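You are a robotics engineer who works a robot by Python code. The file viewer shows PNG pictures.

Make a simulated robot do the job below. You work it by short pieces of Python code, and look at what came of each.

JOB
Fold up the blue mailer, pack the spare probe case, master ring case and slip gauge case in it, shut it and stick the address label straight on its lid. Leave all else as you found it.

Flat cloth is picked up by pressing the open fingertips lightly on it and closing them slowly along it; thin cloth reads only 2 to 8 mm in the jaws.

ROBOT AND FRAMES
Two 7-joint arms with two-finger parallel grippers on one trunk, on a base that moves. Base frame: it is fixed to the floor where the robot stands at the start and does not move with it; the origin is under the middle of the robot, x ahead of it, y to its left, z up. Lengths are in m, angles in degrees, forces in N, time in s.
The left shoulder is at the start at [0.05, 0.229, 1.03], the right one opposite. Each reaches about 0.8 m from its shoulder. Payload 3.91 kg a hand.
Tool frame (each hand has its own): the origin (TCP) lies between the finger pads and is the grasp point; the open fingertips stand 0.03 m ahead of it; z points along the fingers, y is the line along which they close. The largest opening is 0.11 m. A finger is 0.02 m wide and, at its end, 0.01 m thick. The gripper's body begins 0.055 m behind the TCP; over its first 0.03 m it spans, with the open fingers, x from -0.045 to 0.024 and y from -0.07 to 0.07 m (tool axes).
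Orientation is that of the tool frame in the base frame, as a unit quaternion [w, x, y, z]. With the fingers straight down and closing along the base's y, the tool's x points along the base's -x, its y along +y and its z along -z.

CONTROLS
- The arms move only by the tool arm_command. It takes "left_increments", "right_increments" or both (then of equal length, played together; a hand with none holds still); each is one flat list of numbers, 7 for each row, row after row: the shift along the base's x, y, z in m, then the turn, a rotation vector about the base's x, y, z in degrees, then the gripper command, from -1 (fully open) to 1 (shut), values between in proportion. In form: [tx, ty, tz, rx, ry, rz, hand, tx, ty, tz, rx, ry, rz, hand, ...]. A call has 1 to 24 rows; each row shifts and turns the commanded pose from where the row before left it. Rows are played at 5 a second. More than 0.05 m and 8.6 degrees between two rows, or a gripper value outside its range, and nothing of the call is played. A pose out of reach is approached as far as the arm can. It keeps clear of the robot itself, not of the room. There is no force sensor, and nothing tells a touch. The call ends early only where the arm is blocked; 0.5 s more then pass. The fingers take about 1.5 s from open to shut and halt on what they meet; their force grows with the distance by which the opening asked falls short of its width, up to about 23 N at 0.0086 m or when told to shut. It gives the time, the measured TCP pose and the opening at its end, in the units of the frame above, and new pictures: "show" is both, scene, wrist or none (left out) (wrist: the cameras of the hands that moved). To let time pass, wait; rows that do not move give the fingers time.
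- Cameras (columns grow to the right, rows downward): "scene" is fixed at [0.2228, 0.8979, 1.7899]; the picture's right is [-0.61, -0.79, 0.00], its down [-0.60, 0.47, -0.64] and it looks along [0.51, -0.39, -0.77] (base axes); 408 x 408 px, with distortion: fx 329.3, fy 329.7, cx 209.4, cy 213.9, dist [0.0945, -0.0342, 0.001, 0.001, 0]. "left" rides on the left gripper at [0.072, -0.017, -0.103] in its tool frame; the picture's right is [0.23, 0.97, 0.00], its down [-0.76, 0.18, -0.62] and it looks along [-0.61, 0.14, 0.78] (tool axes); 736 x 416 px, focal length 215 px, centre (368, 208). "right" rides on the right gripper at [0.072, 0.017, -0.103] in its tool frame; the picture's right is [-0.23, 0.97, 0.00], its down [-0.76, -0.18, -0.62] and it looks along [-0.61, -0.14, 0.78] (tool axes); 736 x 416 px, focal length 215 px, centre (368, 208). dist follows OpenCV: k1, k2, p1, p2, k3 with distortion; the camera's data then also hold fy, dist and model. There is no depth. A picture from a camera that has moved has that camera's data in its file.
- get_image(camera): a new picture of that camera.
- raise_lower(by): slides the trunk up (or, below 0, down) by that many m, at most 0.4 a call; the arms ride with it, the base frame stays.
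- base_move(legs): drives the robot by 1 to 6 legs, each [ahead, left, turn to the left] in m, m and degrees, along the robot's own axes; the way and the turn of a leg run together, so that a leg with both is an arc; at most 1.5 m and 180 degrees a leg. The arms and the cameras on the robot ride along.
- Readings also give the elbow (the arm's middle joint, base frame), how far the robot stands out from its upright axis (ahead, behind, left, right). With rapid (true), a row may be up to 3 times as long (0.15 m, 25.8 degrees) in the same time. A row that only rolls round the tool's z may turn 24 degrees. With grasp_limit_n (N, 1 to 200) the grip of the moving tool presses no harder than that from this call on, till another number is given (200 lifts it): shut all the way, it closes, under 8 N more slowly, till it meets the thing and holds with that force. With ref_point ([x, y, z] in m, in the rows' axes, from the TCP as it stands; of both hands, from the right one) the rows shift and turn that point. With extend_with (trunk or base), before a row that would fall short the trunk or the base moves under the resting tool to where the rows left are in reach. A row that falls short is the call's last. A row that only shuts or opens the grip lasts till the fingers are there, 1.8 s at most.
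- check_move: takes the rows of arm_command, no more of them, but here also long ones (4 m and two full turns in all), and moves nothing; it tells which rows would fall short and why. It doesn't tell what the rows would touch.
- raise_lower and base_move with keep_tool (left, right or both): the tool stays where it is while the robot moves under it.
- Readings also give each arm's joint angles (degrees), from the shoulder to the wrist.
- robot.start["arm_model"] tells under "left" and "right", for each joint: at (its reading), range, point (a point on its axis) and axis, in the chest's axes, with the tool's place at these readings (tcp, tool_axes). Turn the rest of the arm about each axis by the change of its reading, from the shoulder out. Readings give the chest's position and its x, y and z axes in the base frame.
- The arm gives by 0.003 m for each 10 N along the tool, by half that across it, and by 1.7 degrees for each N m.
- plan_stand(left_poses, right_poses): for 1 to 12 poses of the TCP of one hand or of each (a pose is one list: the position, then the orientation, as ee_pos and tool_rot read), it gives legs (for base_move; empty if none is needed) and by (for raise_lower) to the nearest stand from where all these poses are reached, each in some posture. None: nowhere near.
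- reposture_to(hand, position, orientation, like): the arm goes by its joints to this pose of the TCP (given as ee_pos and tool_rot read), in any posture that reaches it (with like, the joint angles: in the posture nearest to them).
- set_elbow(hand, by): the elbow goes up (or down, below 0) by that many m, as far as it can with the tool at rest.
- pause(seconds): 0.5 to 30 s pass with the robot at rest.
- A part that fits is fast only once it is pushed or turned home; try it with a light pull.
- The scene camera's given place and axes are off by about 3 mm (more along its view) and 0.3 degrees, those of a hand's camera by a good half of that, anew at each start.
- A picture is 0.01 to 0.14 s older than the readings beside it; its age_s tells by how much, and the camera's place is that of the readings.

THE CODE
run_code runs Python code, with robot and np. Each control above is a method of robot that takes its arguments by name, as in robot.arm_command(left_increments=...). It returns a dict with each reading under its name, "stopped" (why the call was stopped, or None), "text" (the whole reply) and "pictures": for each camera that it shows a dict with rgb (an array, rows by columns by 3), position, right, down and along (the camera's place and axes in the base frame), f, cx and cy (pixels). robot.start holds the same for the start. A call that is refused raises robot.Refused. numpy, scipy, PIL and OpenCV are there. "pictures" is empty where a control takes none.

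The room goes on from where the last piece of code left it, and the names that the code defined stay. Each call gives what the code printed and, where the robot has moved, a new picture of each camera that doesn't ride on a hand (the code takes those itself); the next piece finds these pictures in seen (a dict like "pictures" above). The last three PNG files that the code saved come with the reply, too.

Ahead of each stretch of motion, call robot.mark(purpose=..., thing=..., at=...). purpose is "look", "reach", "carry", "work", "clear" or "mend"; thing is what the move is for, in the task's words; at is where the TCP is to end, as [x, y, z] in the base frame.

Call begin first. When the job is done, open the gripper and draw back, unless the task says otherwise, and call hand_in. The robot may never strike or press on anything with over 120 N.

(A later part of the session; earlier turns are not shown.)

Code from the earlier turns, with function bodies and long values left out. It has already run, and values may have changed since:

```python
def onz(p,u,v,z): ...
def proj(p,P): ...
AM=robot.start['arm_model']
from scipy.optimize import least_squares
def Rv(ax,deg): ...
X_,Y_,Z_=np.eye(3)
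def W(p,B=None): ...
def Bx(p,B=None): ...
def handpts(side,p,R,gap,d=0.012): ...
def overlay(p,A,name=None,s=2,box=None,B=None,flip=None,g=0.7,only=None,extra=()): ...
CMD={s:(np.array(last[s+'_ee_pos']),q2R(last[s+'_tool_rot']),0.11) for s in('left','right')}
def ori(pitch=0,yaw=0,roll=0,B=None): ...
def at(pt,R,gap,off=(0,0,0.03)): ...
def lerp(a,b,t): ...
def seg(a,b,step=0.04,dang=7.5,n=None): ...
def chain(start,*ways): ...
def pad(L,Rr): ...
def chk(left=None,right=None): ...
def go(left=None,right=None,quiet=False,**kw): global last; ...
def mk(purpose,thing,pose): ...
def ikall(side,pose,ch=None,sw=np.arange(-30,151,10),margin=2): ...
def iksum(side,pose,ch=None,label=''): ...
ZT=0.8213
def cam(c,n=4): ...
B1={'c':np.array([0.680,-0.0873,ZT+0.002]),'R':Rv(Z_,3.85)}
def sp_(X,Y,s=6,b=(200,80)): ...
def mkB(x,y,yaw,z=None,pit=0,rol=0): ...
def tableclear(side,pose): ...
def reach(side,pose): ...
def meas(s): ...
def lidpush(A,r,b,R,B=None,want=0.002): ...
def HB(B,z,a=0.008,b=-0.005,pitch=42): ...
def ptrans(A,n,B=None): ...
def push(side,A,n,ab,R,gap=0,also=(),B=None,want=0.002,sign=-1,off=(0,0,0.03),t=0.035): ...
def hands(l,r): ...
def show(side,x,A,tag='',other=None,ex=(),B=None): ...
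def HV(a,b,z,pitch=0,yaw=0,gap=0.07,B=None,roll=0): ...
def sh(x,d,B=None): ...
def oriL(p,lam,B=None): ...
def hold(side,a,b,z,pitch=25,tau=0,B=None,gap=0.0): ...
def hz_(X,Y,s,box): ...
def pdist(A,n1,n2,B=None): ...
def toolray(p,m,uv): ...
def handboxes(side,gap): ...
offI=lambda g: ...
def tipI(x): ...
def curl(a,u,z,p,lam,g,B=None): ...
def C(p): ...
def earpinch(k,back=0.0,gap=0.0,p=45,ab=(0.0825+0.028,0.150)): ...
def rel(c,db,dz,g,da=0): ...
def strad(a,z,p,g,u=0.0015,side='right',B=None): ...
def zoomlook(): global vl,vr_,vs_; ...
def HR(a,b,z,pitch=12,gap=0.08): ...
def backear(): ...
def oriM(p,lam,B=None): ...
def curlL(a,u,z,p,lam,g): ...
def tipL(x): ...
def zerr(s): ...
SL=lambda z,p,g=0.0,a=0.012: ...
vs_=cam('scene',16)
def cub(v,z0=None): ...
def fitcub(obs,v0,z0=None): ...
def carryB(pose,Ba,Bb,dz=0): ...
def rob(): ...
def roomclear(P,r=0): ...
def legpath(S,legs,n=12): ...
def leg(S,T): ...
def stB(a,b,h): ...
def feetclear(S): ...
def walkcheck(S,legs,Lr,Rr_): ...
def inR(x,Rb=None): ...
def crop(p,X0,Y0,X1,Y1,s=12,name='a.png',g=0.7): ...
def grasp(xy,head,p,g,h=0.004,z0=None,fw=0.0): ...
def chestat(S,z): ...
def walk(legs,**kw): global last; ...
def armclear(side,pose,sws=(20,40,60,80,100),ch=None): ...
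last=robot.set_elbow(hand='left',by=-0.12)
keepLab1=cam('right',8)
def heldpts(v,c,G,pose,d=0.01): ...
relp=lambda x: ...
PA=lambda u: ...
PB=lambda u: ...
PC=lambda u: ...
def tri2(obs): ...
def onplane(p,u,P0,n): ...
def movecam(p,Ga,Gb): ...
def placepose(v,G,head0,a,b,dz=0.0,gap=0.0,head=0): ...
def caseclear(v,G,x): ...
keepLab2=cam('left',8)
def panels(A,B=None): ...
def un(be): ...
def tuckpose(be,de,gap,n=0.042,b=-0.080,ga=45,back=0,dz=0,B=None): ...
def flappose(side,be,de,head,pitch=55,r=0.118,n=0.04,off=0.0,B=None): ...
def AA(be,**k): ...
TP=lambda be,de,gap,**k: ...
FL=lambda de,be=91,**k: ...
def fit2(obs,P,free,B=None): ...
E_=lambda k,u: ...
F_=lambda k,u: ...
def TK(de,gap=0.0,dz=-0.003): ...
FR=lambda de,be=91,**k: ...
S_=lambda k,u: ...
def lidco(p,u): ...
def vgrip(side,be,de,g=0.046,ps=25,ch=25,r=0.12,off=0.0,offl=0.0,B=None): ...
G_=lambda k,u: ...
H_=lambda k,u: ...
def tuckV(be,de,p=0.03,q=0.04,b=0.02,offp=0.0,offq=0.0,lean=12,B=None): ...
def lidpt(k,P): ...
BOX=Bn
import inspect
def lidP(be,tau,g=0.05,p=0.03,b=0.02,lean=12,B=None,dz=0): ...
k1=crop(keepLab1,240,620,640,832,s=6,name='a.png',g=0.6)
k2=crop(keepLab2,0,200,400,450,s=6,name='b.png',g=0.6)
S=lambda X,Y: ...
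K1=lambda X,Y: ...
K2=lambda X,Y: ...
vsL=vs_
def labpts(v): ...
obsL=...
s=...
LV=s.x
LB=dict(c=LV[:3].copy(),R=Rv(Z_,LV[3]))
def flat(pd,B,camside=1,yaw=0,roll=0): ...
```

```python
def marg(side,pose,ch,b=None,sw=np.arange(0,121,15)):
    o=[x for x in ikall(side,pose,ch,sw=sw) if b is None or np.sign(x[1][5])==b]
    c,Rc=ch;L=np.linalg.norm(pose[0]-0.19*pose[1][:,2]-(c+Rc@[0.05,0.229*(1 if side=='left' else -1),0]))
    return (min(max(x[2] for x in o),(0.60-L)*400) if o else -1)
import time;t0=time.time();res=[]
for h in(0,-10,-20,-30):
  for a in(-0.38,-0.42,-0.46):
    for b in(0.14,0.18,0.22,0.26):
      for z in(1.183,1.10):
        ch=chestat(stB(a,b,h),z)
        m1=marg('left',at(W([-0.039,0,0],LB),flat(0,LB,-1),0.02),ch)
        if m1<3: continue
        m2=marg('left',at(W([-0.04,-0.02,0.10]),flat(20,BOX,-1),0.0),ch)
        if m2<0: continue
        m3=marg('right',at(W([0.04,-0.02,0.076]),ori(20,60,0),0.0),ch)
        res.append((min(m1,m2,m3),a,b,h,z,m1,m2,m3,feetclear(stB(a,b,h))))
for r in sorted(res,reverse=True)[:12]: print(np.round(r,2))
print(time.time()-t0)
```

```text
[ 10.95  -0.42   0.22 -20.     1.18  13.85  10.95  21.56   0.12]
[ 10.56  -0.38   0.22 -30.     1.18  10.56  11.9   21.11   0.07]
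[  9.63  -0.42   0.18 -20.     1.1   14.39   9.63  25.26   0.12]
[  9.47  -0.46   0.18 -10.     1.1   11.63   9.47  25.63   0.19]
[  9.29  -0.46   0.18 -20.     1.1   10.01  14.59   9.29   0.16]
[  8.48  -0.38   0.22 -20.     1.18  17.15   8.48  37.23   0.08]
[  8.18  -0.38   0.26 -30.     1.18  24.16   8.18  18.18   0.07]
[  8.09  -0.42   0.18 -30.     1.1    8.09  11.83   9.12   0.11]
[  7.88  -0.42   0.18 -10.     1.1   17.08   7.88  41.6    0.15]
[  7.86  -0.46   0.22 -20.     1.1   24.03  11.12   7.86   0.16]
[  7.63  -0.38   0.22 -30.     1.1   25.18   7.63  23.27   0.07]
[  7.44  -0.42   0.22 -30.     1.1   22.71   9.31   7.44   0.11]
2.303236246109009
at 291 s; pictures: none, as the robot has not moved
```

```python
for (a,b,h) in[(-0.44,0.28,0),(-0.44,0.32,0),(-0.47,0.32,0),(-0.44,0.36,0)]:
    ch=chestat(stB(a,b,h),1.183);print((a,b,h))
    for nm,x in(('grasp',at(W([-0.039,0,0],LB),flat(0,LB,-1),0.02)),('pre',at(W([-0.14,0,0.05],LB),flat(12,LB,-1),0.02)),('out',at(W([-0.15,0,0.08],LB),flat(0,LB,-1),0.02))):
        c,Rc=ch;iksum('left',x,ch,'  %s rch %.3f'%(nm,np.linalg.norm(x[0]-0.19*x[1][:,2]-(c+Rc@[0.05,0.229,0]))))
for (a,b,h) in[(-0.46,-0.03,0),(-0.48,-0.06,0),(-0.48,-0.10,0),(-0.47,-0.03,-10),(-0.52,-0.06,0)]:
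    ch=chestat(stB(a,b,h),1.183);print((a,b,h));c,Rc=ch
    for nm,x in(('lid20',at(W([-0.04,-0.02,0.10]),flat(20,BOX,-1),0.0)),('lid0',at(W([-0.04,-0.02,0.14]),flat(0,BOX,-1),0.0)),('back',at(W([-0.13,-0.02,0.11]),flat(20,BOX,-1),0.0))):
        iksum('left',x,ch,'  %s rch %.3f'%(nm,np.linalg.norm(x[0]-0.19*x[1][:,2]-(c+Rc@[0.05,0.229,0]))))
    x=at(W([0.05,-0.02,0.076]),ori(15,90,0),0.0);iksum('right',x,ch,'  R rch %.3f'%np.linalg.norm(x[0]-0.19*x[1][:,2]-(c+Rc@[0.05,-0.229,0])))
```

```text
(-0.44, 0.28, 0)
  grasp rch 0.527 | q6+1 sw 60..150(10) best 100 [-11, 68, -15, 68, 20, 49, 136] | q6-1 sw -30..150(17) best 40 [-4, 36, 31, 68, 125, -60, -5] 
  pre rch 0.478 | q6+1 sw -20..150(19) best 130 [65, 103, -111, 85, 36, 51, 132] | q6-1 sw -20..150(20) best 50 [-24, 41, 49, 85, 118, -64, 13] 
  out rch 0.485 | q6+1 sw -20..150(17) best 140 [47, 101, -101, 82, 53, 67, 122] | q6-1 sw -20..150(19) best 50 [-25, 39, 50, 82, 132, -65, 5] 
(-0.44, 0.32, 0)
  grasp rch 0.499 | q6+1 sw 60..140(9) best 90 [-18, 62, -3, 78, 10, 41, 138] | q6-1 sw -30..140(16) best 50 [-11, 38, 24, 78, 134, -49, -8] 
  pre rch 0.443 | q6+1 sw -20..150(19) best 130 [61, 105, -108, 95, 41, 46, 125] | q6-1 sw -20..150(21) best 50 [-27, 36, 48, 95, 115, -60, 17] 
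  out rch 0.451 | q6+1 sw -20..150(17) best 140 [43, 103, -98, 92, 56, 63, 115] | q6-1 sw -20..150(17) best 50 [-28, 35, 49, 92, 130, -60, 7] 
(-0.47, 0.32, 0)
  grasp rch 0.514 | q6+1 sw 60..140(9) best 90 [-7, 63, -14, 73, 13, 41, 137] | q6-1 sw -30..140(15) best 40 [-3, 34, 24, 73, 125, -52, -4] 
  pre rch 0.454 | q6+1 sw -30..150(22) best 130 [51, 101, -97, 92, 45, 45, 125] | q6-1 sw -30..150(21) best 50 [-23, 40, 43, 92, 115, -57, 18] 
  out rch 0.461 | q6+1 sw -30..150(19) best 130 [65, 101, -112, 90, 50, 57, 120] | q6-1 sw -30..150(19) best 50 [-24, 38, 44, 90, 130, -57, 7] 
(-0.44, 0.36, 0)
  grasp rch 0.473 | q6+1 sw 60..140(9) best 90 [-21, 61, -4, 86, 16, 35, 130] | q6-1 sw -30..140(16) best 50 [-15, 35, 22, 86, 133, -43, -7] 
  pre rch 0.410 | q6+1 sw -20..150(20) best 130 [58, 106, -106, 103, 48, 41, 116] | q6-1 sw -20..150(20) best 50 [-29, 33, 47, 103, 111, -55, 21] 
  out rch 0.418 | q6+1 sw -20..150(17) best 130 [68, 106, -117, 101, 51, 54, 113] | q6-1 sw -20..150(17) best 50 [-30, 31, 48, 101, 127, -55, 9] 
(-0.46, -0.03, 0)
  lid20 rch 0.378 | q6+1 sw -20..140(11) best 10 [11, 1, -48, 111, 137, 69, -41] | q6-1 sw -20..140(15) best 20 [17, 7, -54, 111, -40, -75, 146] 
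  lid0 rch 0.388 | q6+1 sw -20..90(12) best 50 [37, 18, -80, 109, 130, 84, -7] | q6-1 sw -20..130(13) best 0 [2, -2, -44, 109, -70, -48, 151] 
  back rch 0.322 | q6+1 sw -30..140(13) best 30 [22, 14, -74, 124, 138, 94, -24] | q6-1 sw -30..140(12) best 20 [13, 11, -67, 124, -47, -88, 149] 
  R rch 0.577 | q6+1 sw 10..140(14) best 80 [80, 4, -83, 46, -90, 78, 130] | q6-1 sw -10..140(16) best 80 [80, 4, -83, 46, 90, -78, -50] 
(-0.48, -0.06, 0)
  lid20 rch 0.375 | q6+1 sw -20..140(10) best 10 [10, 3, -42, 112, 141, 65, -45] | q6-1 sw -20..140(14) best 20 [16, 9, -48, 112, -36, -70, 142] 
  lid0 rch 0.385 | q6+1 sw -20..100(13) best 50 [35, 22, -75, 109, 131, 78, -7] | q6-1 sw -20..130(13) best 0 [1, -1, -37, 109, -65, -43, 148] 
  back rch 0.313 | q6+1 sw -30..140(14) best 40 [28, 21, -75, 126, 144, 94, -20] | q6-1 sw -30..140(16) best 30 [19, 18, -67, 126, -40, -88, 153] 
  R rch 0.605 | q6+1 sw 10..140(14) best 70 [79, -10, -73, 23, -98, 80, 120] | q6-1 sw 0..140(15) best 70 [79, -10, -73, 23, 82, -80, -60] 
(-0.48, -0.1, 0)
  lid20 rch 0.356 | q6+1 sw -20..60(9) best 0 [2, -1, -30, 116, 145, 57, -58] | q6-1 sw -20..130(13) best 20 [12, 13, -42, 116, -33, -66, 139] 
  lid0 rch 0.367 | q6+1 sw -20..100(13) best 50 [30, 28, -69, 114, 130, 73, -7] | q6-1 sw -20..130(13) best 0 [-2, 1, -31, 114, -60, -38, 143] 
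  back rch 0.290 | q6+1 sw -30..70(11) best 50 [32, 31, -78, 131, 149, 93, -14] | q6-1 sw -30..130(15) best 40 [22, 28, -69, 131, -35, -88, 159] 
  R rch 0.621 
(-0.47, -0.03, -10)
  lid20 rch 0.353 | q6+1 sw -20..130(10) best 10 [6, 6, -40, 117, 136, 71, -40] | q6-1 sw -20..130(14) best 10 [6, 6, -40, 117, -44, -71, 140] 
  lid0 rch 0.365 | q6+1 sw -30..90(13) best 40 [23, 23, -65, 114, 124, 81, -12] | q6-1 sw -30..100(11) best 0 [-2, 2, -36, 114, -71, -50, 152] 
  back rch 0.301 | q6+1 sw -30..140(11) best 30 [18, 20, -68, 129, 135, 98, -23] | q6-1 sw -30..140(10) best 20 [10, 16, -61, 129, -50, -91, 151] 
  R rch 0.626 
(-0.52, -0.06, 0)
  lid20 rch 0.404 | q6+1 sw -20..140(9) best 10 [14, 0, -38, 105, 144, 61, -47] | q6-1 sw -20..140(14) best 20 [19, 6, -44, 105, -33, -66, 141] 
  lid0 rch 0.412 | q6+1 sw -20..100(13) best 50 [36, 20, -71, 103, 133, 72, -6] | q6-1 sw -20..130(13) best 10 [11, 2, -39, 103, -61, -46, 152] 
  back rch 0.337 | q6+1 sw -30..140(12) best 20 [13, 12, -54, 121, 140, 77, -36] | q6-1 sw -30..140(16) best 20 [13, 12, -54, 121, -40, -77, 144] 
  R rch 0.643
at 291 s; pictures: none, as the robot has not moved
```

```python
SL=stB(-0.43,0.30,-1.0);S0=np.array(last['robot x, y, heading'])
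def relto(x,Sfrom,Sto):
    A_=mkB(*Sfrom,0);B_=mkB(*Sto,0);return (W(Bx(x[0],A_),B_),B_['R']@A_['R'].T@x[1],x[2])
PRE=at(W([-0.135,0,0.04],LB),flat(14,LB,-1),0.03)
PRE0=relto(PRE,SL,S0);print(PRE0[0],Bx(PRE0[0],B1))
La=CMD['left']
mid1=(La[0]+np.array([-0.01,0.04,0.085]),lerp(La,PRE0,0.08)[1],0.0)
mid2=(np.array([0.78,0.17,1.03]),lerp(La,PRE0,0.42)[1],0.015)
pathL=chain(La,mid1,mid2,PRE0);print(len(pathL))
def jpath(side,path,sw,b=-1,ch=None,every=2):
    for i,x in enumerate(path):
        if i%every and i<len(path)-1: continue
        s=sw if np.isscalar(sw) else sw[0]+(sw[1]-sw[0])*i/(len(path)-1)
        o=[k for k in ikall(side,x,ch,sw=[s],margin=-50) if np.sign(k[1][5])==b and abs(k[1][1])<=150]
        o=max(o,key=lambda k:k[2]) if o else None
        hp=handpts(side,*x,d=0.02);rc=roomclear(hp);q=Bx(hp);bx=np.linalg.norm(np.maximum(np.abs(q-[0,0,0.038])-[0.087,0.128,0.04],0),axis=1).min()
        print(i,x[0].round(3),'z',x[1][:,2].round(2),'x',x[1][:,0].round(2),o and (o[1].round().astype(int).tolist(),round(o[2])),'brd %.3f box %.3f tbl %.3f'%(rc['board'],bx,tableclear(side,x)))
jpath('left',pathL,(60,50))
chk(left=pathL)
```

```text
[0.60881869 0.45698652 0.94416114] [-0.03447476  0.54783765  0.12086114]
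22
0 [ 0.863 -0.006  0.941] z [-0.09 -0.56 -0.83] x [ 0.09  0.82 -0.56] ([68, 19, -59, 53, 92, -85, -72], 30) brd 0.147 box 0.013 tbl 0.089
2 [0.856 0.021 0.998] z [-0.07 -0.63 -0.78] x [-0.03  0.78 -0.63] ([70, 25, -55, 60, 98, -88, -63], 27) brd 0.144 box 0.068 tbl 0.146
4 [0.835 0.064 1.007] z [-0.   -0.73 -0.68] x [-0.23  0.66 -0.71] ([63, 35, -49, 70, 104, -84, -52], 31) brd 0.139 box 0.076 tbl 0.156
6 [0.813 0.106 1.016] z [ 0.09 -0.81 -0.58] x [-0.42  0.49 -0.76] ([54, 44, -40, 79, 109, -80, -42], 35) brd 0.137 box 0.094 tbl 0.166
8 [0.791 0.149 1.025] z [ 0.21 -0.86 -0.47] x [-0.57  0.29 -0.77] ([42, 50, -28, 85, 113, -76, -33], 39) brd 0.146 box 0.125 tbl 0.169
10 [0.766 0.194 1.023] z [ 0.34 -0.86 -0.38] x [-0.68  0.06 -0.73] ([25, 54, -12, 91, 116, -72, -26], 43) brd 0.158 box 0.158 tbl 0.162
12 [0.737 0.242 1.009] z [ 0.47 -0.83 -0.3 ] x [-0.74 -0.18 -0.65] ([7, 54, 6, 94, 118, -69, -20], 46) brd 0.176 box 0.190 tbl 0.147
14 [0.709 0.29  0.994] z [ 0.6  -0.76 -0.25] x [-0.74 -0.41 -0.54] ([-7, 50, 21, 96, 120, -67, -14], 44) brd 0.185 box 0.229 tbl 0.125
16 [0.68  0.337 0.98 ] z [ 0.72 -0.66 -0.21] x [-0.68 -0.61 -0.4 ] ([-17, 46, 32, 96, 120, -66, -7], 44) brd 0.199 box 0.274 tbl 0.107
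18 [0.652 0.385 0.966] z [ 0.82 -0.54 -0.2 ] x [-0.57 -0.78 -0.25] ([-23, 41, 41, 94, 119, -65, 1], 43) brd 0.215 box 0.322 tbl 0.093
20 [0.623 0.433 0.951] z [ 0.89 -0.4  -0.22] x [-0.42 -0.9  -0.08] ([-26, 38, 48, 92, 116, -64, 11], 40) brd 0.232 box 0.374 tbl 0.082
21 [0.609 0.457 0.944] z [ 0.91 -0.32 -0.24] x [-0.33 -0.94  0.  ] ([-28, 37, 51, 91, 115, -63, 16], 38) brd 0.242 box 0.397 tbl 0.078
every row is in reach
at 291 s; pictures: scene
```

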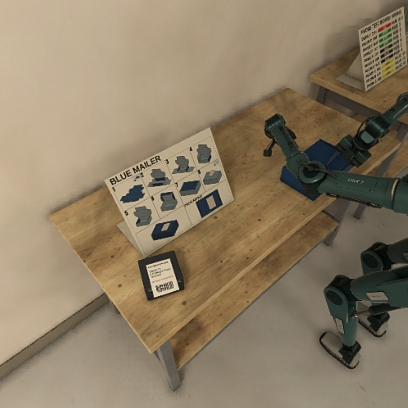

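```python
PRE=at(W([-0.14,0,0.052],LB),flat(15,LB,-1),0.03);PRE0=relto(PRE,SL,S0)
mid1=(La[0]+np.array([-0.01,0.04,0.085]),lerp(La,PRE0,0.08)[1],0.0)
mid2=(np.array([0.78,0.17,1.03]),lerp(La,PRE0,0.42)[1],0.015)
pathL=chain(La,mid1,mid2,PRE0)
Ra=CMD['right'];RDY=at(W([0.015,-0.02,0.19]),ori(12,90,0),0.0)
Rm=(Ra[0]+np.array([0.0,-0.015,0.05]),lerp(Ra,RDY,0.25)[1],0.04)
pathR=seg(Ra,Rm,n=5)+seg(Rm,RDY,n=11)
(LL,RR),n=pad(pathL,pathR);print([round(hands(l,r)[0],3) for l,r in zip(LL,RR)])
iksum('right',RDY);chk(left=pathL,right=pathR)
lg=leg(S0,SL);print(lg)
walkcheck(S0,[lg],(Bx(PRE0[0],rob()),rob()['R'].T@PRE0[1],0.03),(Bx(RDY[0],rob()),rob()['R'].T@RDY[1],0))
```

```text
[np.float64(0.119), np.float64(0.122), np.float64(0.131), np.float64(0.142), np.float64(0.153), np.float64(0.157), np.float64(0.166), np.float64(0.176), np.float64(0.187), np.float64(0.202), np.float64(0.226), np.float64(0.253), np.float64(0.283), np.float64(0.312), np.float64(0.341), np.float64(0.371), np.float64(0.397), np.float64(0.425), np.float64(0.453), np.float64(0.481), np.float64(0.511), np.float64(0.534)]
 | q6+1 sw 50..150(11) best 120 [114, 15, -117, 83, -56, 65, 143] | q6-1 sw 50..150(11) best 90 [94, 19, -88, 83, 99, -83, -29] 
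every row is in reach
[-0.03669873617128444, 0.29661436601231034, 0.75]
[-0.4  0. ] -2 feet 0.15  | left [-0.04  0.55] board 0.25 disp 0.17 wall 0.63 | right [ 0.1  -0.03] board 0.40 disp 0.72 wall 0.47
[-0.41  0.06] -2 feet 0.16  | left [-0.05  0.61] board 0.26 disp 0.13 wall 0.63 | right [0.09 0.04] board 0.35 disp 0.66 wall 0.47
[-0.41  0.12] -1 feet 0.16  | left [-0.05  0.67] board 0.27 disp 0.10 wall 0.64 | right [0.09 0.1 ] board 0.30 disp 0.60 wall 0.48
[-0.42  0.18] -1 feet 0.17  | left [-0.06  0.73] board 0.28 disp 0.06 wall 0.65 | right [0.08 0.16] board 0.26 disp 0.54 wall 0.48
[-0.42  0.24] -1 feet 0.18  | left [-0.07  0.79] board 0.29 disp 0.06 wall 0.66 | right [0.07 0.22] board 0.23 disp 0.48 wall 0.49
[-0.43  0.3 ] -1 feet 0.18  | left [-0.08  0.85] board 0.30 disp 0.09 wall 0.66 | right [0.07 0.28] board 0.22 disp 0.43 wall 0.50
at 291 s; pictures: scene
```

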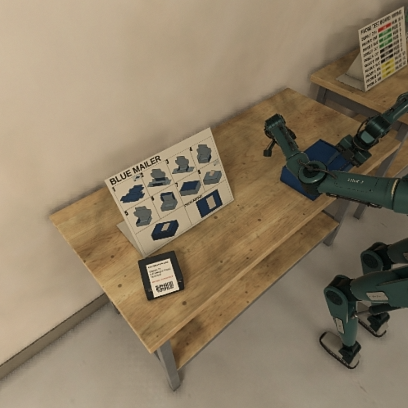

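```python
mk('reach','address label',PRE0)
ok=go(left=pathL,right=pathR)
vrBox=cam('right');vsBox=cam('scene',8)
overlay(vrBox,None,'c.png',flip=2)
e=[np.linalg.norm(meas(s)[0]-CMD[s][0]) for s in('left','right')]
if ok and max(e)<0.01:
    S0=np.array(last['robot x, y, heading']);mk('reach','address label',PRE)
    walk([leg(S0,SL)])
vl=cam('left');vs_=cam('scene',8)
overlay(vl,None,'b.png',flip=0,extra=[np.array(list(labpts(LV).values()))]);overlay(vs_,None,'a.png',s=4,box=(100,110,400,360))
```

```text
left [0.6064 0.459  0.9575] err mm [2.2 0.4 0.8] deg [-0.1  0.1 -0.1] gap 0.0298 q [-44.9, 47.7, 48.4, 92.5, 134.2, -50.4, 8.7] elb [0.1824, 0.3573, 1.0338]
right [ 0.7792 -0.1071  1.0422] err mm [ 1.4 -1.2 -0.4] deg [0.2 0.  0. ] gap 0.0 q [87.5, 18.6, -78.2, 82.6, 92.1, -89.8, -28.7] elb [0.6399, -0.4063, 1.172]
t 296.8 chest [0.2797, -0.1106, 1.183] stopped None
left [0.5484 0.7537 0.9577] err mm [0. 0. 0.] deg [0. 0. 0.] gap 0.0298 q [-44.9, 47.8, 48.4, 92.6, 134.2, -50.4, 8.7] elb [0.1263, 0.6474, 1.0321]
right [0.7271 0.1923 1.0419] err mm [0. 0. 0.] deg [0. 0. 0.] gap 0.0 q [87.5, 18.6, -78.2, 82.6, 92.1, -89.8, -28.7] elb [0.5946, -0.1091, 1.1729]
t 300.1 chest [0.2293, 0.1796, 1.1823] stopped None
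stand [0.2266 0.1763 2.7   ] [-0.435  0.293] -1.2 feet 0.188 [0.556, 0.295, 0.675, 0.375]
at 300 s; pictures: scene, c.png, b.png, a.png
```

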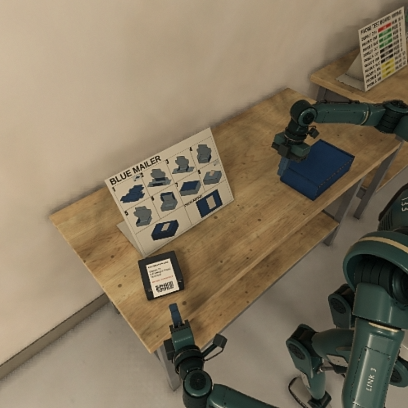

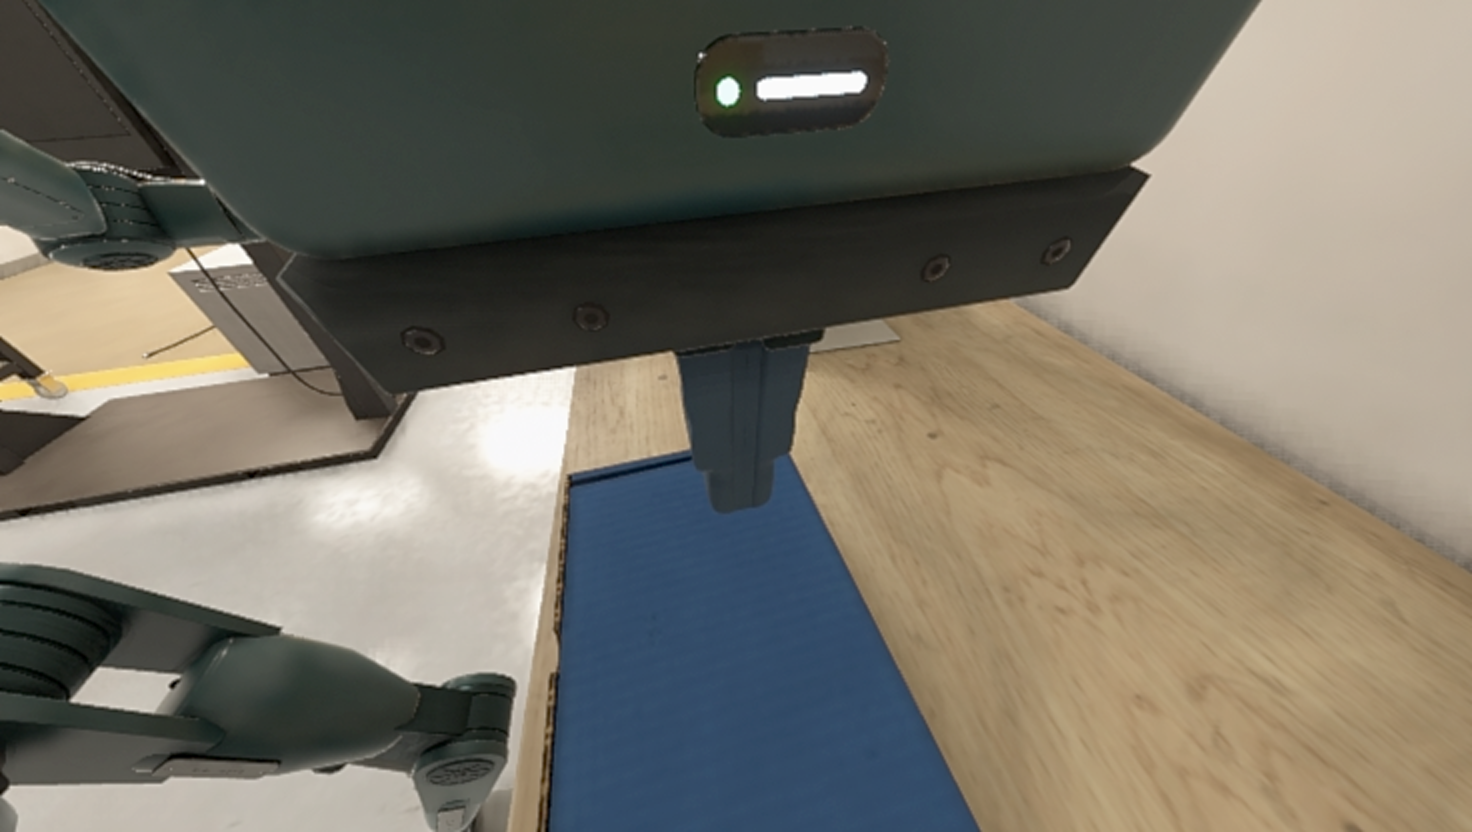

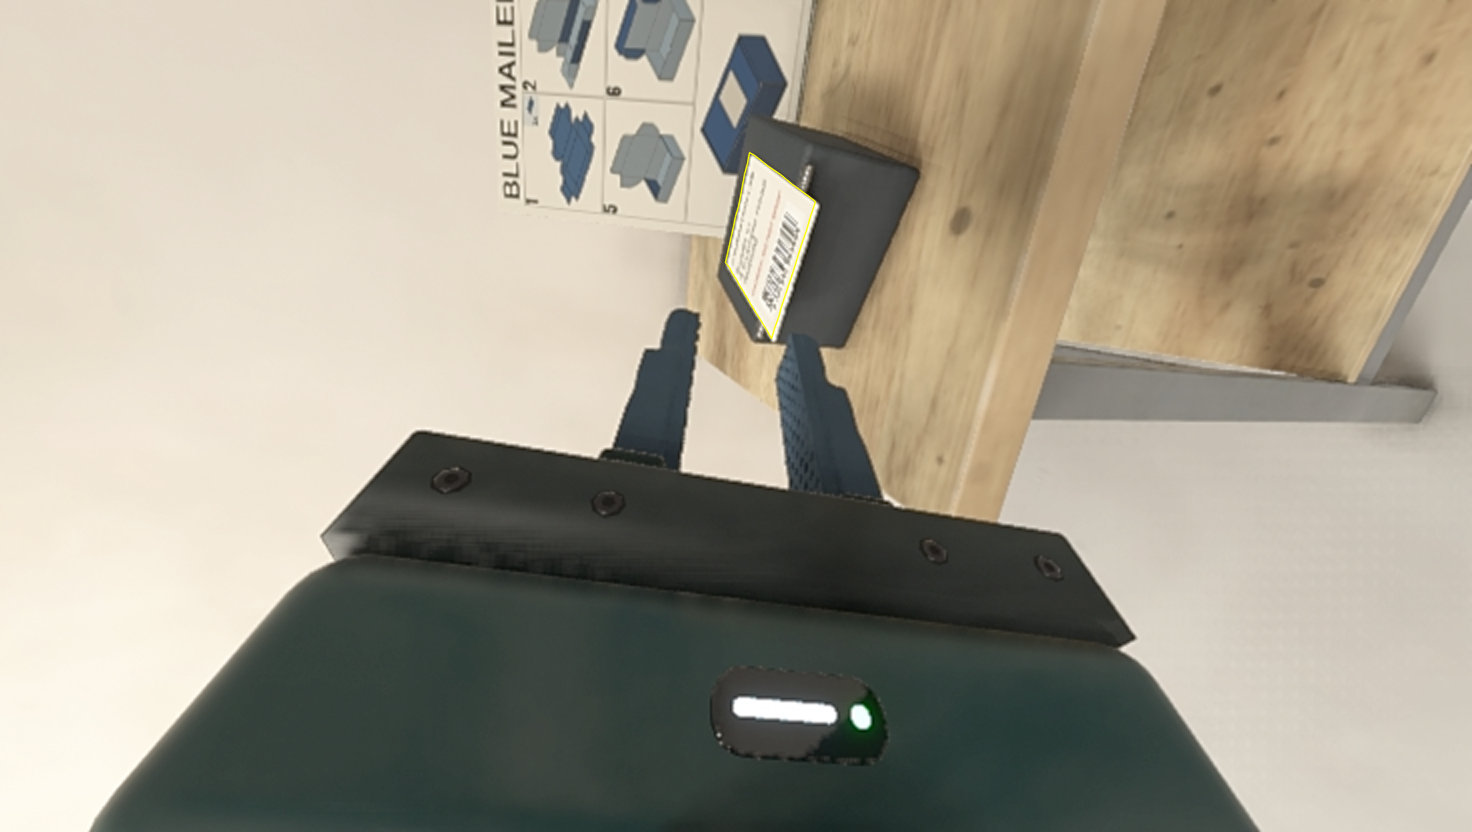

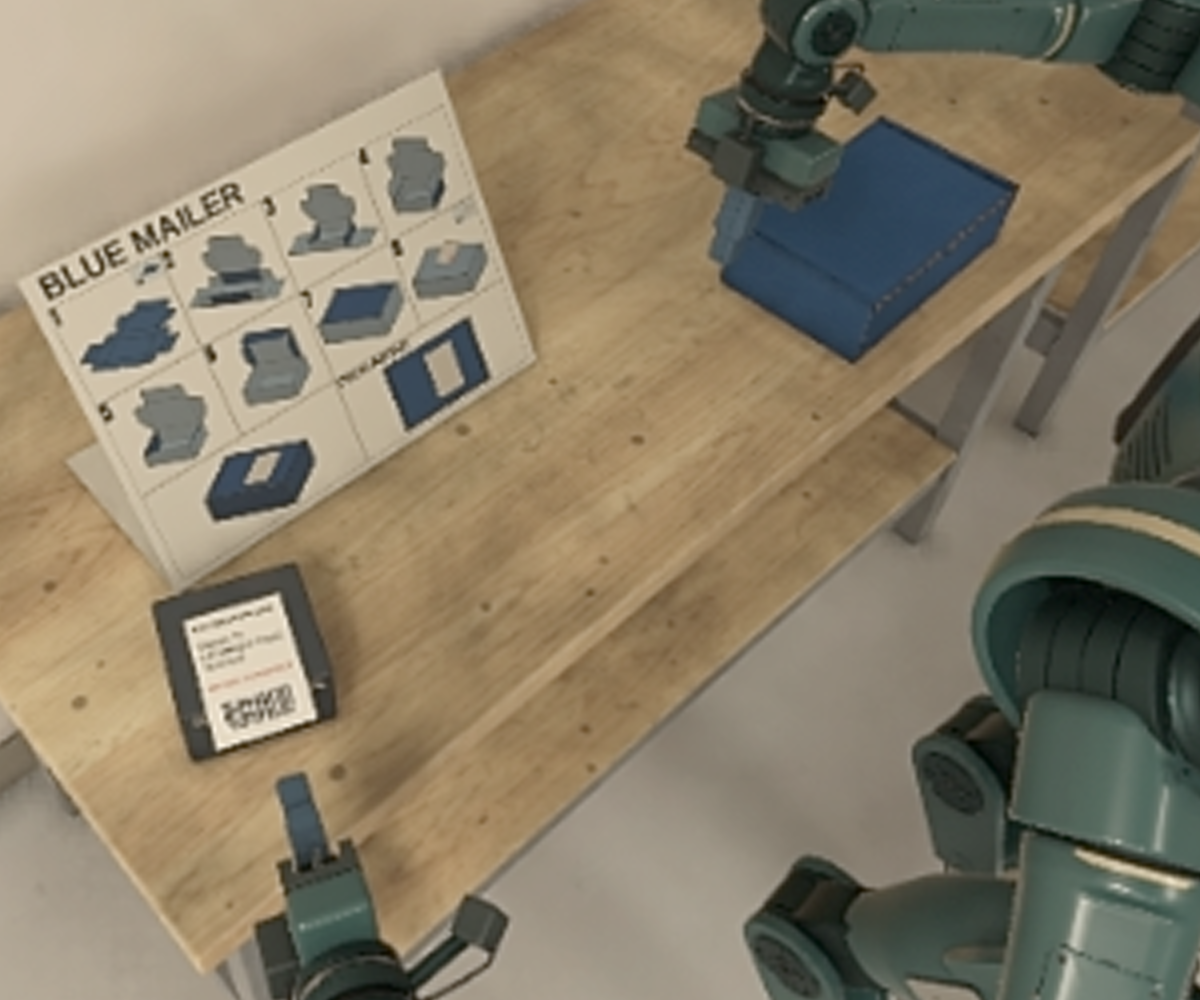

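```python
vlPre=vl
overlay(vl,None,'a.png',s=10,box=(345,60,425,185),g=0.8)
overlay(vl,None,'b.png',s=10,box=(345,60,425,185),g=0.8,extra=[np.array(list(labpts(LV).values()))])
print({k:((proj(vl,v)[0]+0.5-[345,60])*10-0.5).round() for k,v in labpts(LV).items()})
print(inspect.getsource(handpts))
try: print(HAND)
except Exception as e: print(e)
```

```text
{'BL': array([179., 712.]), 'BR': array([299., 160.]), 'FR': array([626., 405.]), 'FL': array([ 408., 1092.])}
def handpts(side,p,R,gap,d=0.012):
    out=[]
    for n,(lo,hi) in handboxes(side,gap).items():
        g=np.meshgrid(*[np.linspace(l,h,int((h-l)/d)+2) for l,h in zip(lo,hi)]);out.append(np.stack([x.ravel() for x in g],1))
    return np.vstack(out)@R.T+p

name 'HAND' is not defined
at 300 s; pictures: a.png, b.png
```

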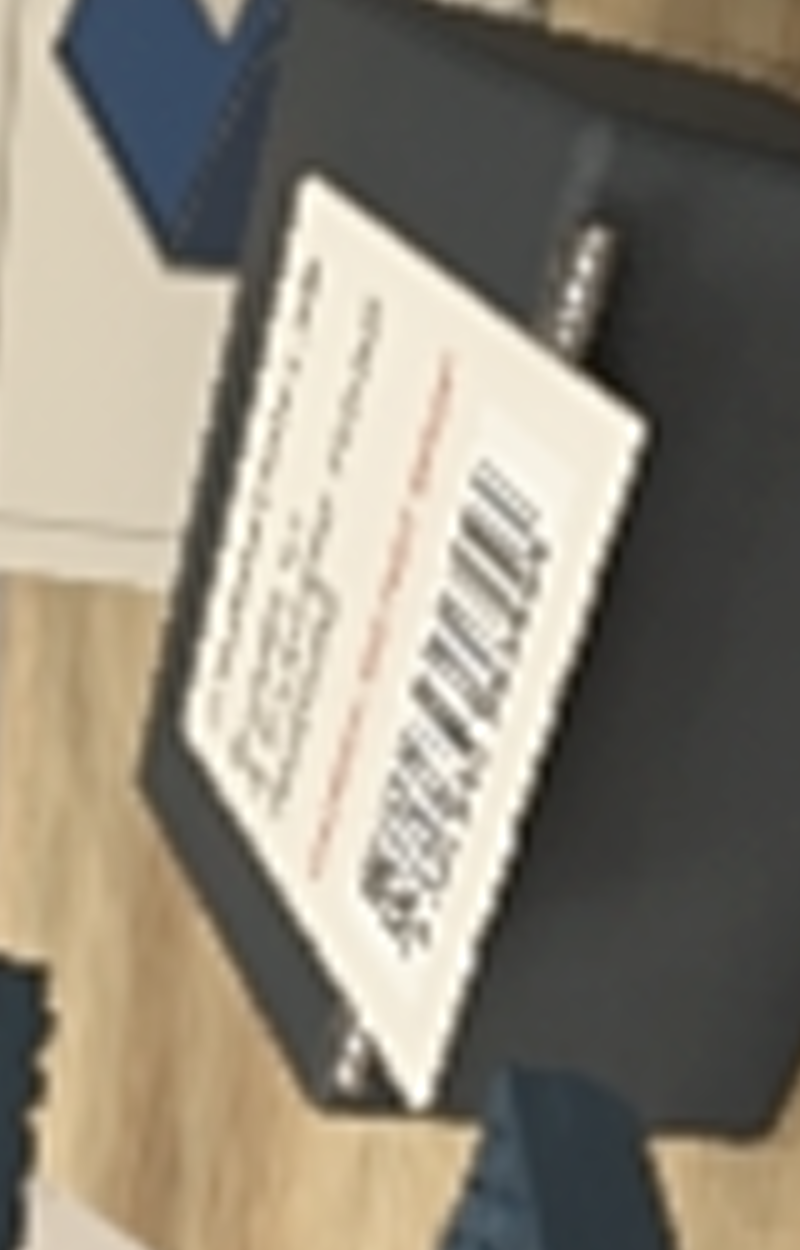

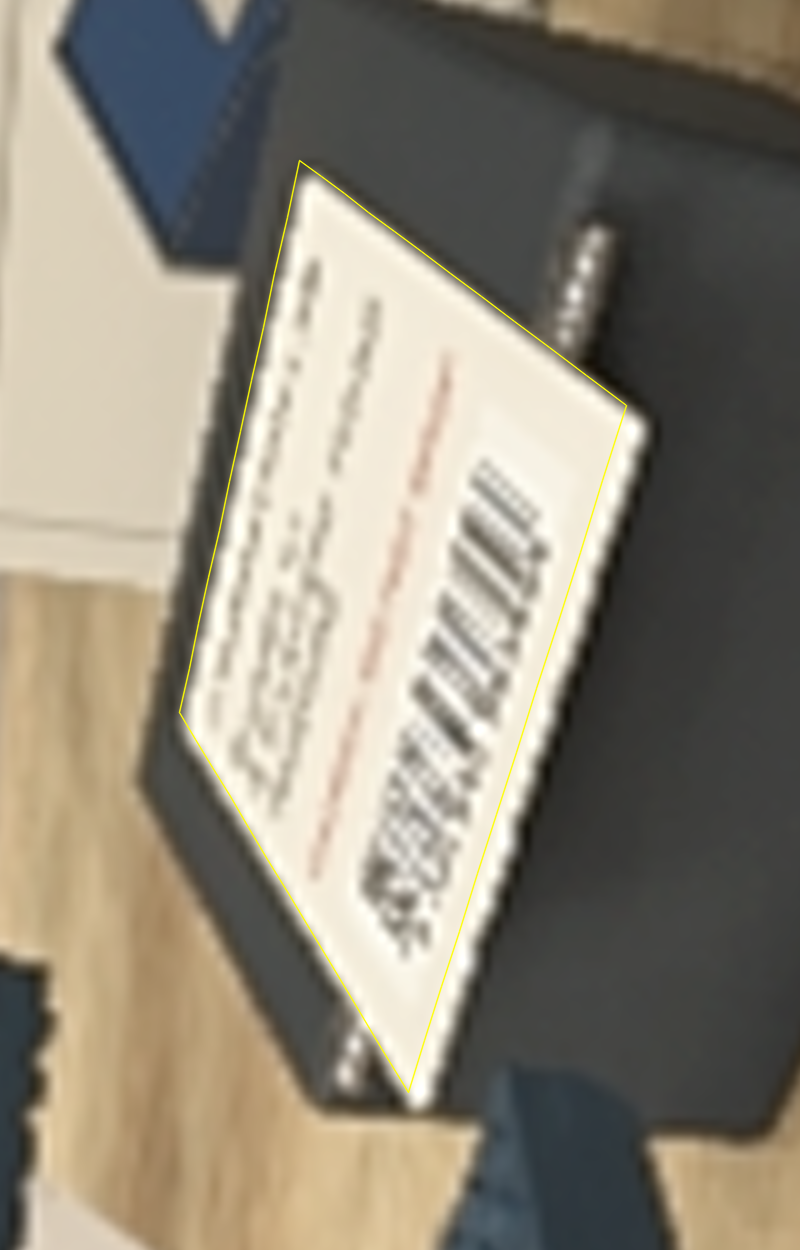

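```python
Lp=lambda X,Y:np.array(sp_(X,Y,10,(345,60)))
obs2=[(vlPre,'BL',Lp(182,730)),(vlPre,'BR',Lp(306,170)),(vlPre,'FR',Lp(650,420)),(vlPre,'FL',Lp(423,1120))]
def lp2(v):
    P=labpts(v)
    for k in('FR','FL'): P[k]=P[k]-v[6]*Z_
    return P
s=least_squares(lambda v:np.concatenate([(proj(p,lp2(v)[k])[0]-u)*(2 if p is vlPre else 1) for p,k,u in obsL+obs2]),list(LV)+[0],x_scale=[.001,.001,.001,.5,.001,.001,.001])
print(s.x.round(4),np.linalg.norm(s.fun.reshape(-1,2),axis=1).round(1));LV=s.x;LB=dict(c=LV[:3].copy(),R=Rv(Z_,LV[3]))
print(handboxes('left',0.03))
GL=at(W([-LV[4]/2+0.019,0,-LV[6]],LB),flat(4,LB,-1),0.026)
G1=at(W([-LV[4]/2-0.02,0,-LV[6]+0.003],LB),flat(5,LB,-1),0.026)
for x in(G1,GL): print(x[0],tableclear('left',x),reach('left',x))
chk(left=chain(CMD['left'],G1,GL))
```

```text
[ 7.07300e-01  7.04900e-01  8.96300e-01 -1.86455e+01  1.14500e-01
  7.80000e-02  1.50000e-03] [0.9 0.8 0.4 1.  1.9 2.5 0.6 0.3 0.5 1.1 1.1 0.9]
{'tip+': ([-0.01, 0.015, 0], [0.01, 0.025, 0.03]), 'tip-': ([-0.01, -0.025, 0], [0.01, -0.015, 0.03]), 'fin+': ([-0.01, 0.015, -0.055], [0.01, 0.03, 0]), 'fin-': ([-0.01, -0.03, -0.055], [0.01, -0.015, 0]), 'body': ([-0.024, -0.06, -0.108], [0.024, 0.06, -0.055]), 'bodb': ([-0.046, -0.03, -0.1], [-0.02, 0.03, -0.055]), 'up': ([-0.04, -0.04, -0.15], [0.04, 0.04, -0.105]), 'cam': ([0.052, -0.039, -0.13], [0.095, 0.0049999999999999975, -0.085]), 'camb': ([0.03, -0.029, -0.14], [0.07, -0.005000000000000001, -0.112]), 'wrist': ([-0.045, -0.045, -0.235], [0.045, 0.045, -0.15])}
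[0.60573386 0.73916321 0.90035745] 0.02407932976714533 0.49679566395392344
[0.64264802 0.72670761 0.89683547] 0.019518230771760292 0.5039610031547285
every row is in reach
at 300 s; pictures: scene
```

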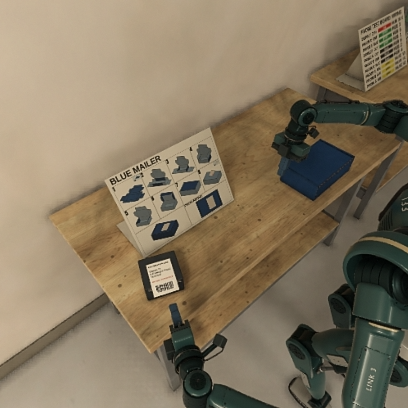

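```python
GL=at(W([-LV[4]/2+0.018,0,-LV[6]+0.0005],LB),flat(1,LB,-1),0.020)
G1=at(W([-LV[4]/2-0.022,0,-LV[6]+0.004],LB),flat(3,LB,-1),0.026)
mk('reach','address label',GL)
go(left=chain(CMD['left'],(G1,0.025),(GL,0.014)))
vl=cam('left');vs_=cam('scene',8)
overlay(vl,None,'a.png',s=5,box=(290,40,490,260),g=0.8,extra=[np.array(list(lp2(LV).values()))])
overlay(vs_,None,'b.png',s=10,box=(120,240,220,350))
```

```text
left [0.6411 0.7273 0.8966] err mm [-0.5  0.3  0.8] deg [-0.2  0.1 -0.3] gap 0.0196 q [-13.5, 40.1, 26.4, 74.6, 136.6, -52.2, -8.5] elb [0.225, 0.6158, 0.9511]
right [0.7269 0.1928 1.042 ] err mm [-0.2  0.5  0.1] deg [0. 0. 0.] gap 0.0 q [87.5, 18.6, -78.2, 82.6, 92.1, -89.8, -28.7] elb [0.5946, -0.1091, 1.1729]
t 302.4 chest [0.2291, 0.1801, 1.1823] stopped None
at 302 s; pictures: scene, a.png, b.png
```

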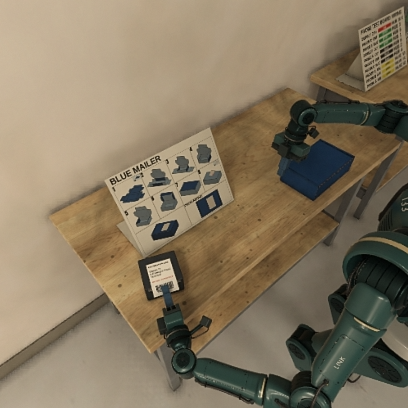

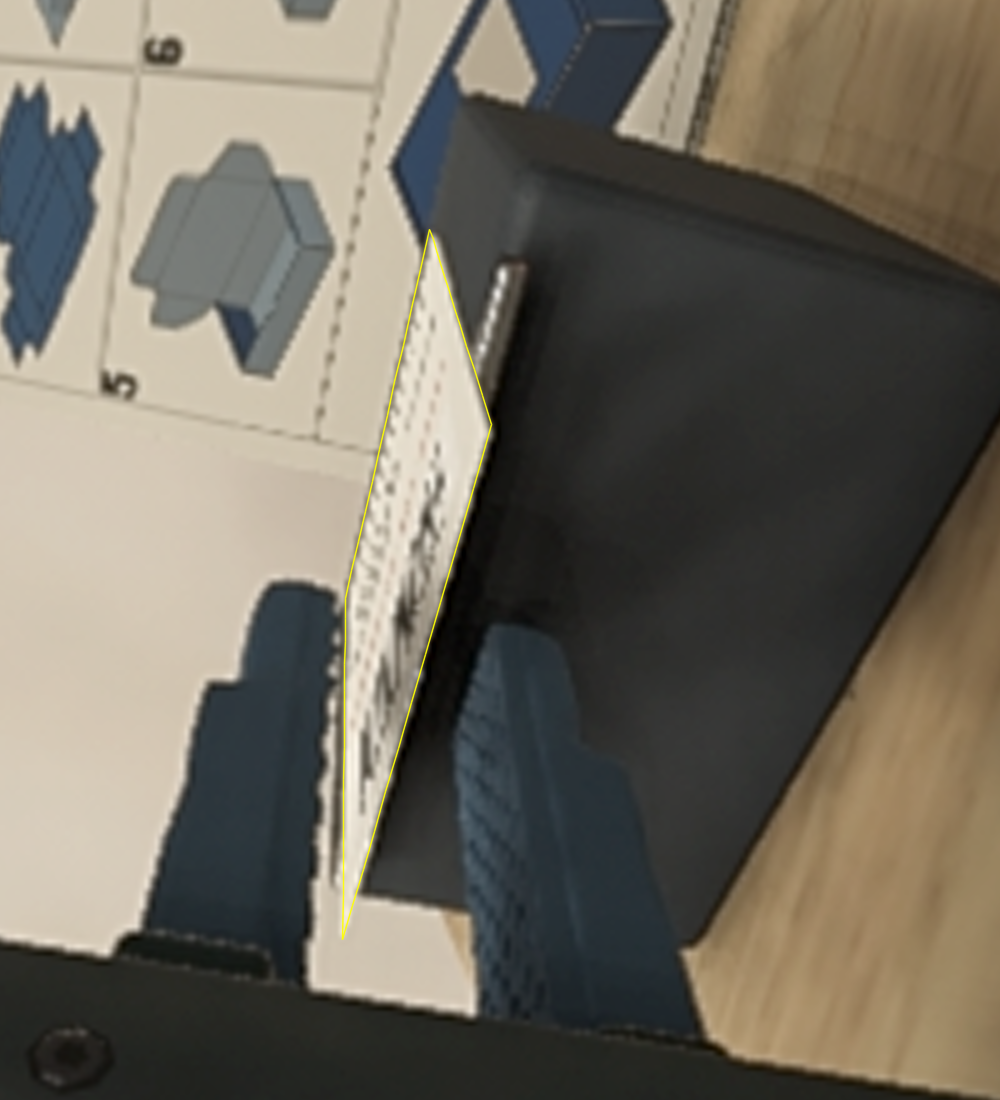

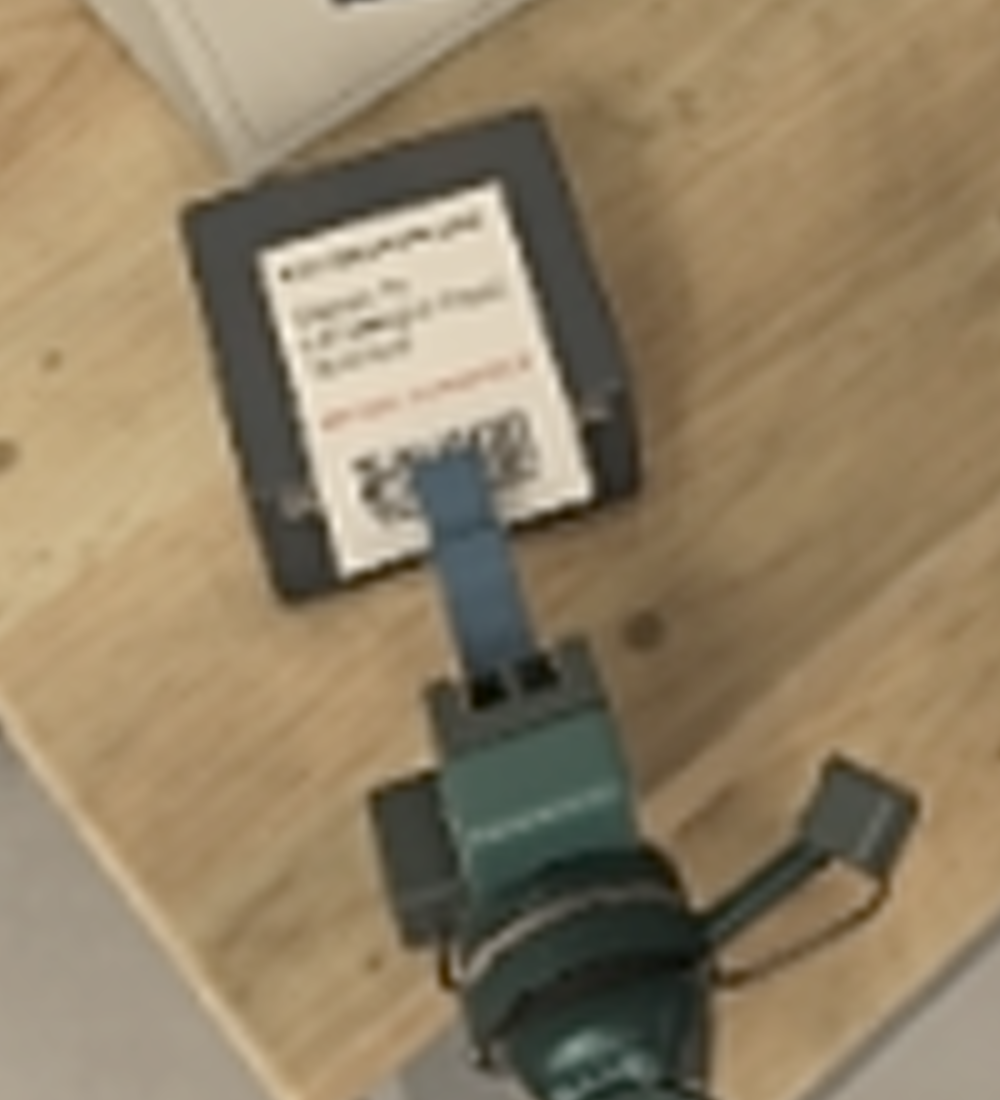

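```python
def peel(th,back=0.0,up=0.0):
    L=LV[4]-0.018;t=np.radians(th)
    tip=np.array([LV[4]/2-(L+back)*np.cos(t),0,(L+back)*np.sin(t)-LV[6]+0.0005+up])
    return at(W(tip,LB),flat(1+th,LB,-1),0.0)
GLc=(GL[0],GL[1],0.0)
mk('reach','address label',GLc)
go(left=[GLc])
vlG=cam('left')
mk('work','address label',peel(9))
go(left=[peel(3),peel(6),peel(9)])
vl=cam('left');vs_=cam('scene',8)
overlay(vlG,None,'c.png',s=5,box=(290,40,490,260),g=0.8)
overlay(vl,None,'a.png',s=5,box=(290,40,490,260),g=0.8,extra=[np.array(list(lp2(LV).values()))])
overlay(vs_,None,'b.png',s=10,box=(120,240,220,350))
```

```text
left [0.6412 0.7273 0.8969] err mm [-0.4  0.3  1.1] deg [-0.2 -0.1 -0.3] gap 0.0 q [-13.4, 40.0, 26.5, 74.5, 136.7, -52.3, -8.6] elb [0.2221, 0.6178, 0.9524]
right [0.7269 0.1927 1.042 ] err mm [-0.2  0.4  0.1] deg [0. 0. 0.] gap 0.0 q [87.5, 18.6, -78.2, 82.6, 92.1, -89.8, -28.7] elb [0.5946, -0.1091, 1.1729]
t 303.0 chest [0.2291, 0.1801, 1.1823] stopped None
left [0.6428 0.7272 0.9159] err mm [-0.4  0.7  0.3] deg [ 0.3 -0.1  0.1] gap 0.0 q [-20.7, 48.0, 26.1, 83.1, 132.3, -43.8, 3.1] elb [0.2015, 0.6435, 0.9865]
right [0.7269 0.1927 1.042 ] err mm [-0.2  0.4  0.1] deg [0. 0. 0.] gap 0.0 q [87.5, 18.6, -78.2, 82.6, 92.1, -89.8, -28.7] elb [0.5946, -0.1091, 1.1729]
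t 304.0 chest [0.229, 0.18, 1.1822] stopped None
at 304 s; pictures: scene, c.png, a.png, b.png
```

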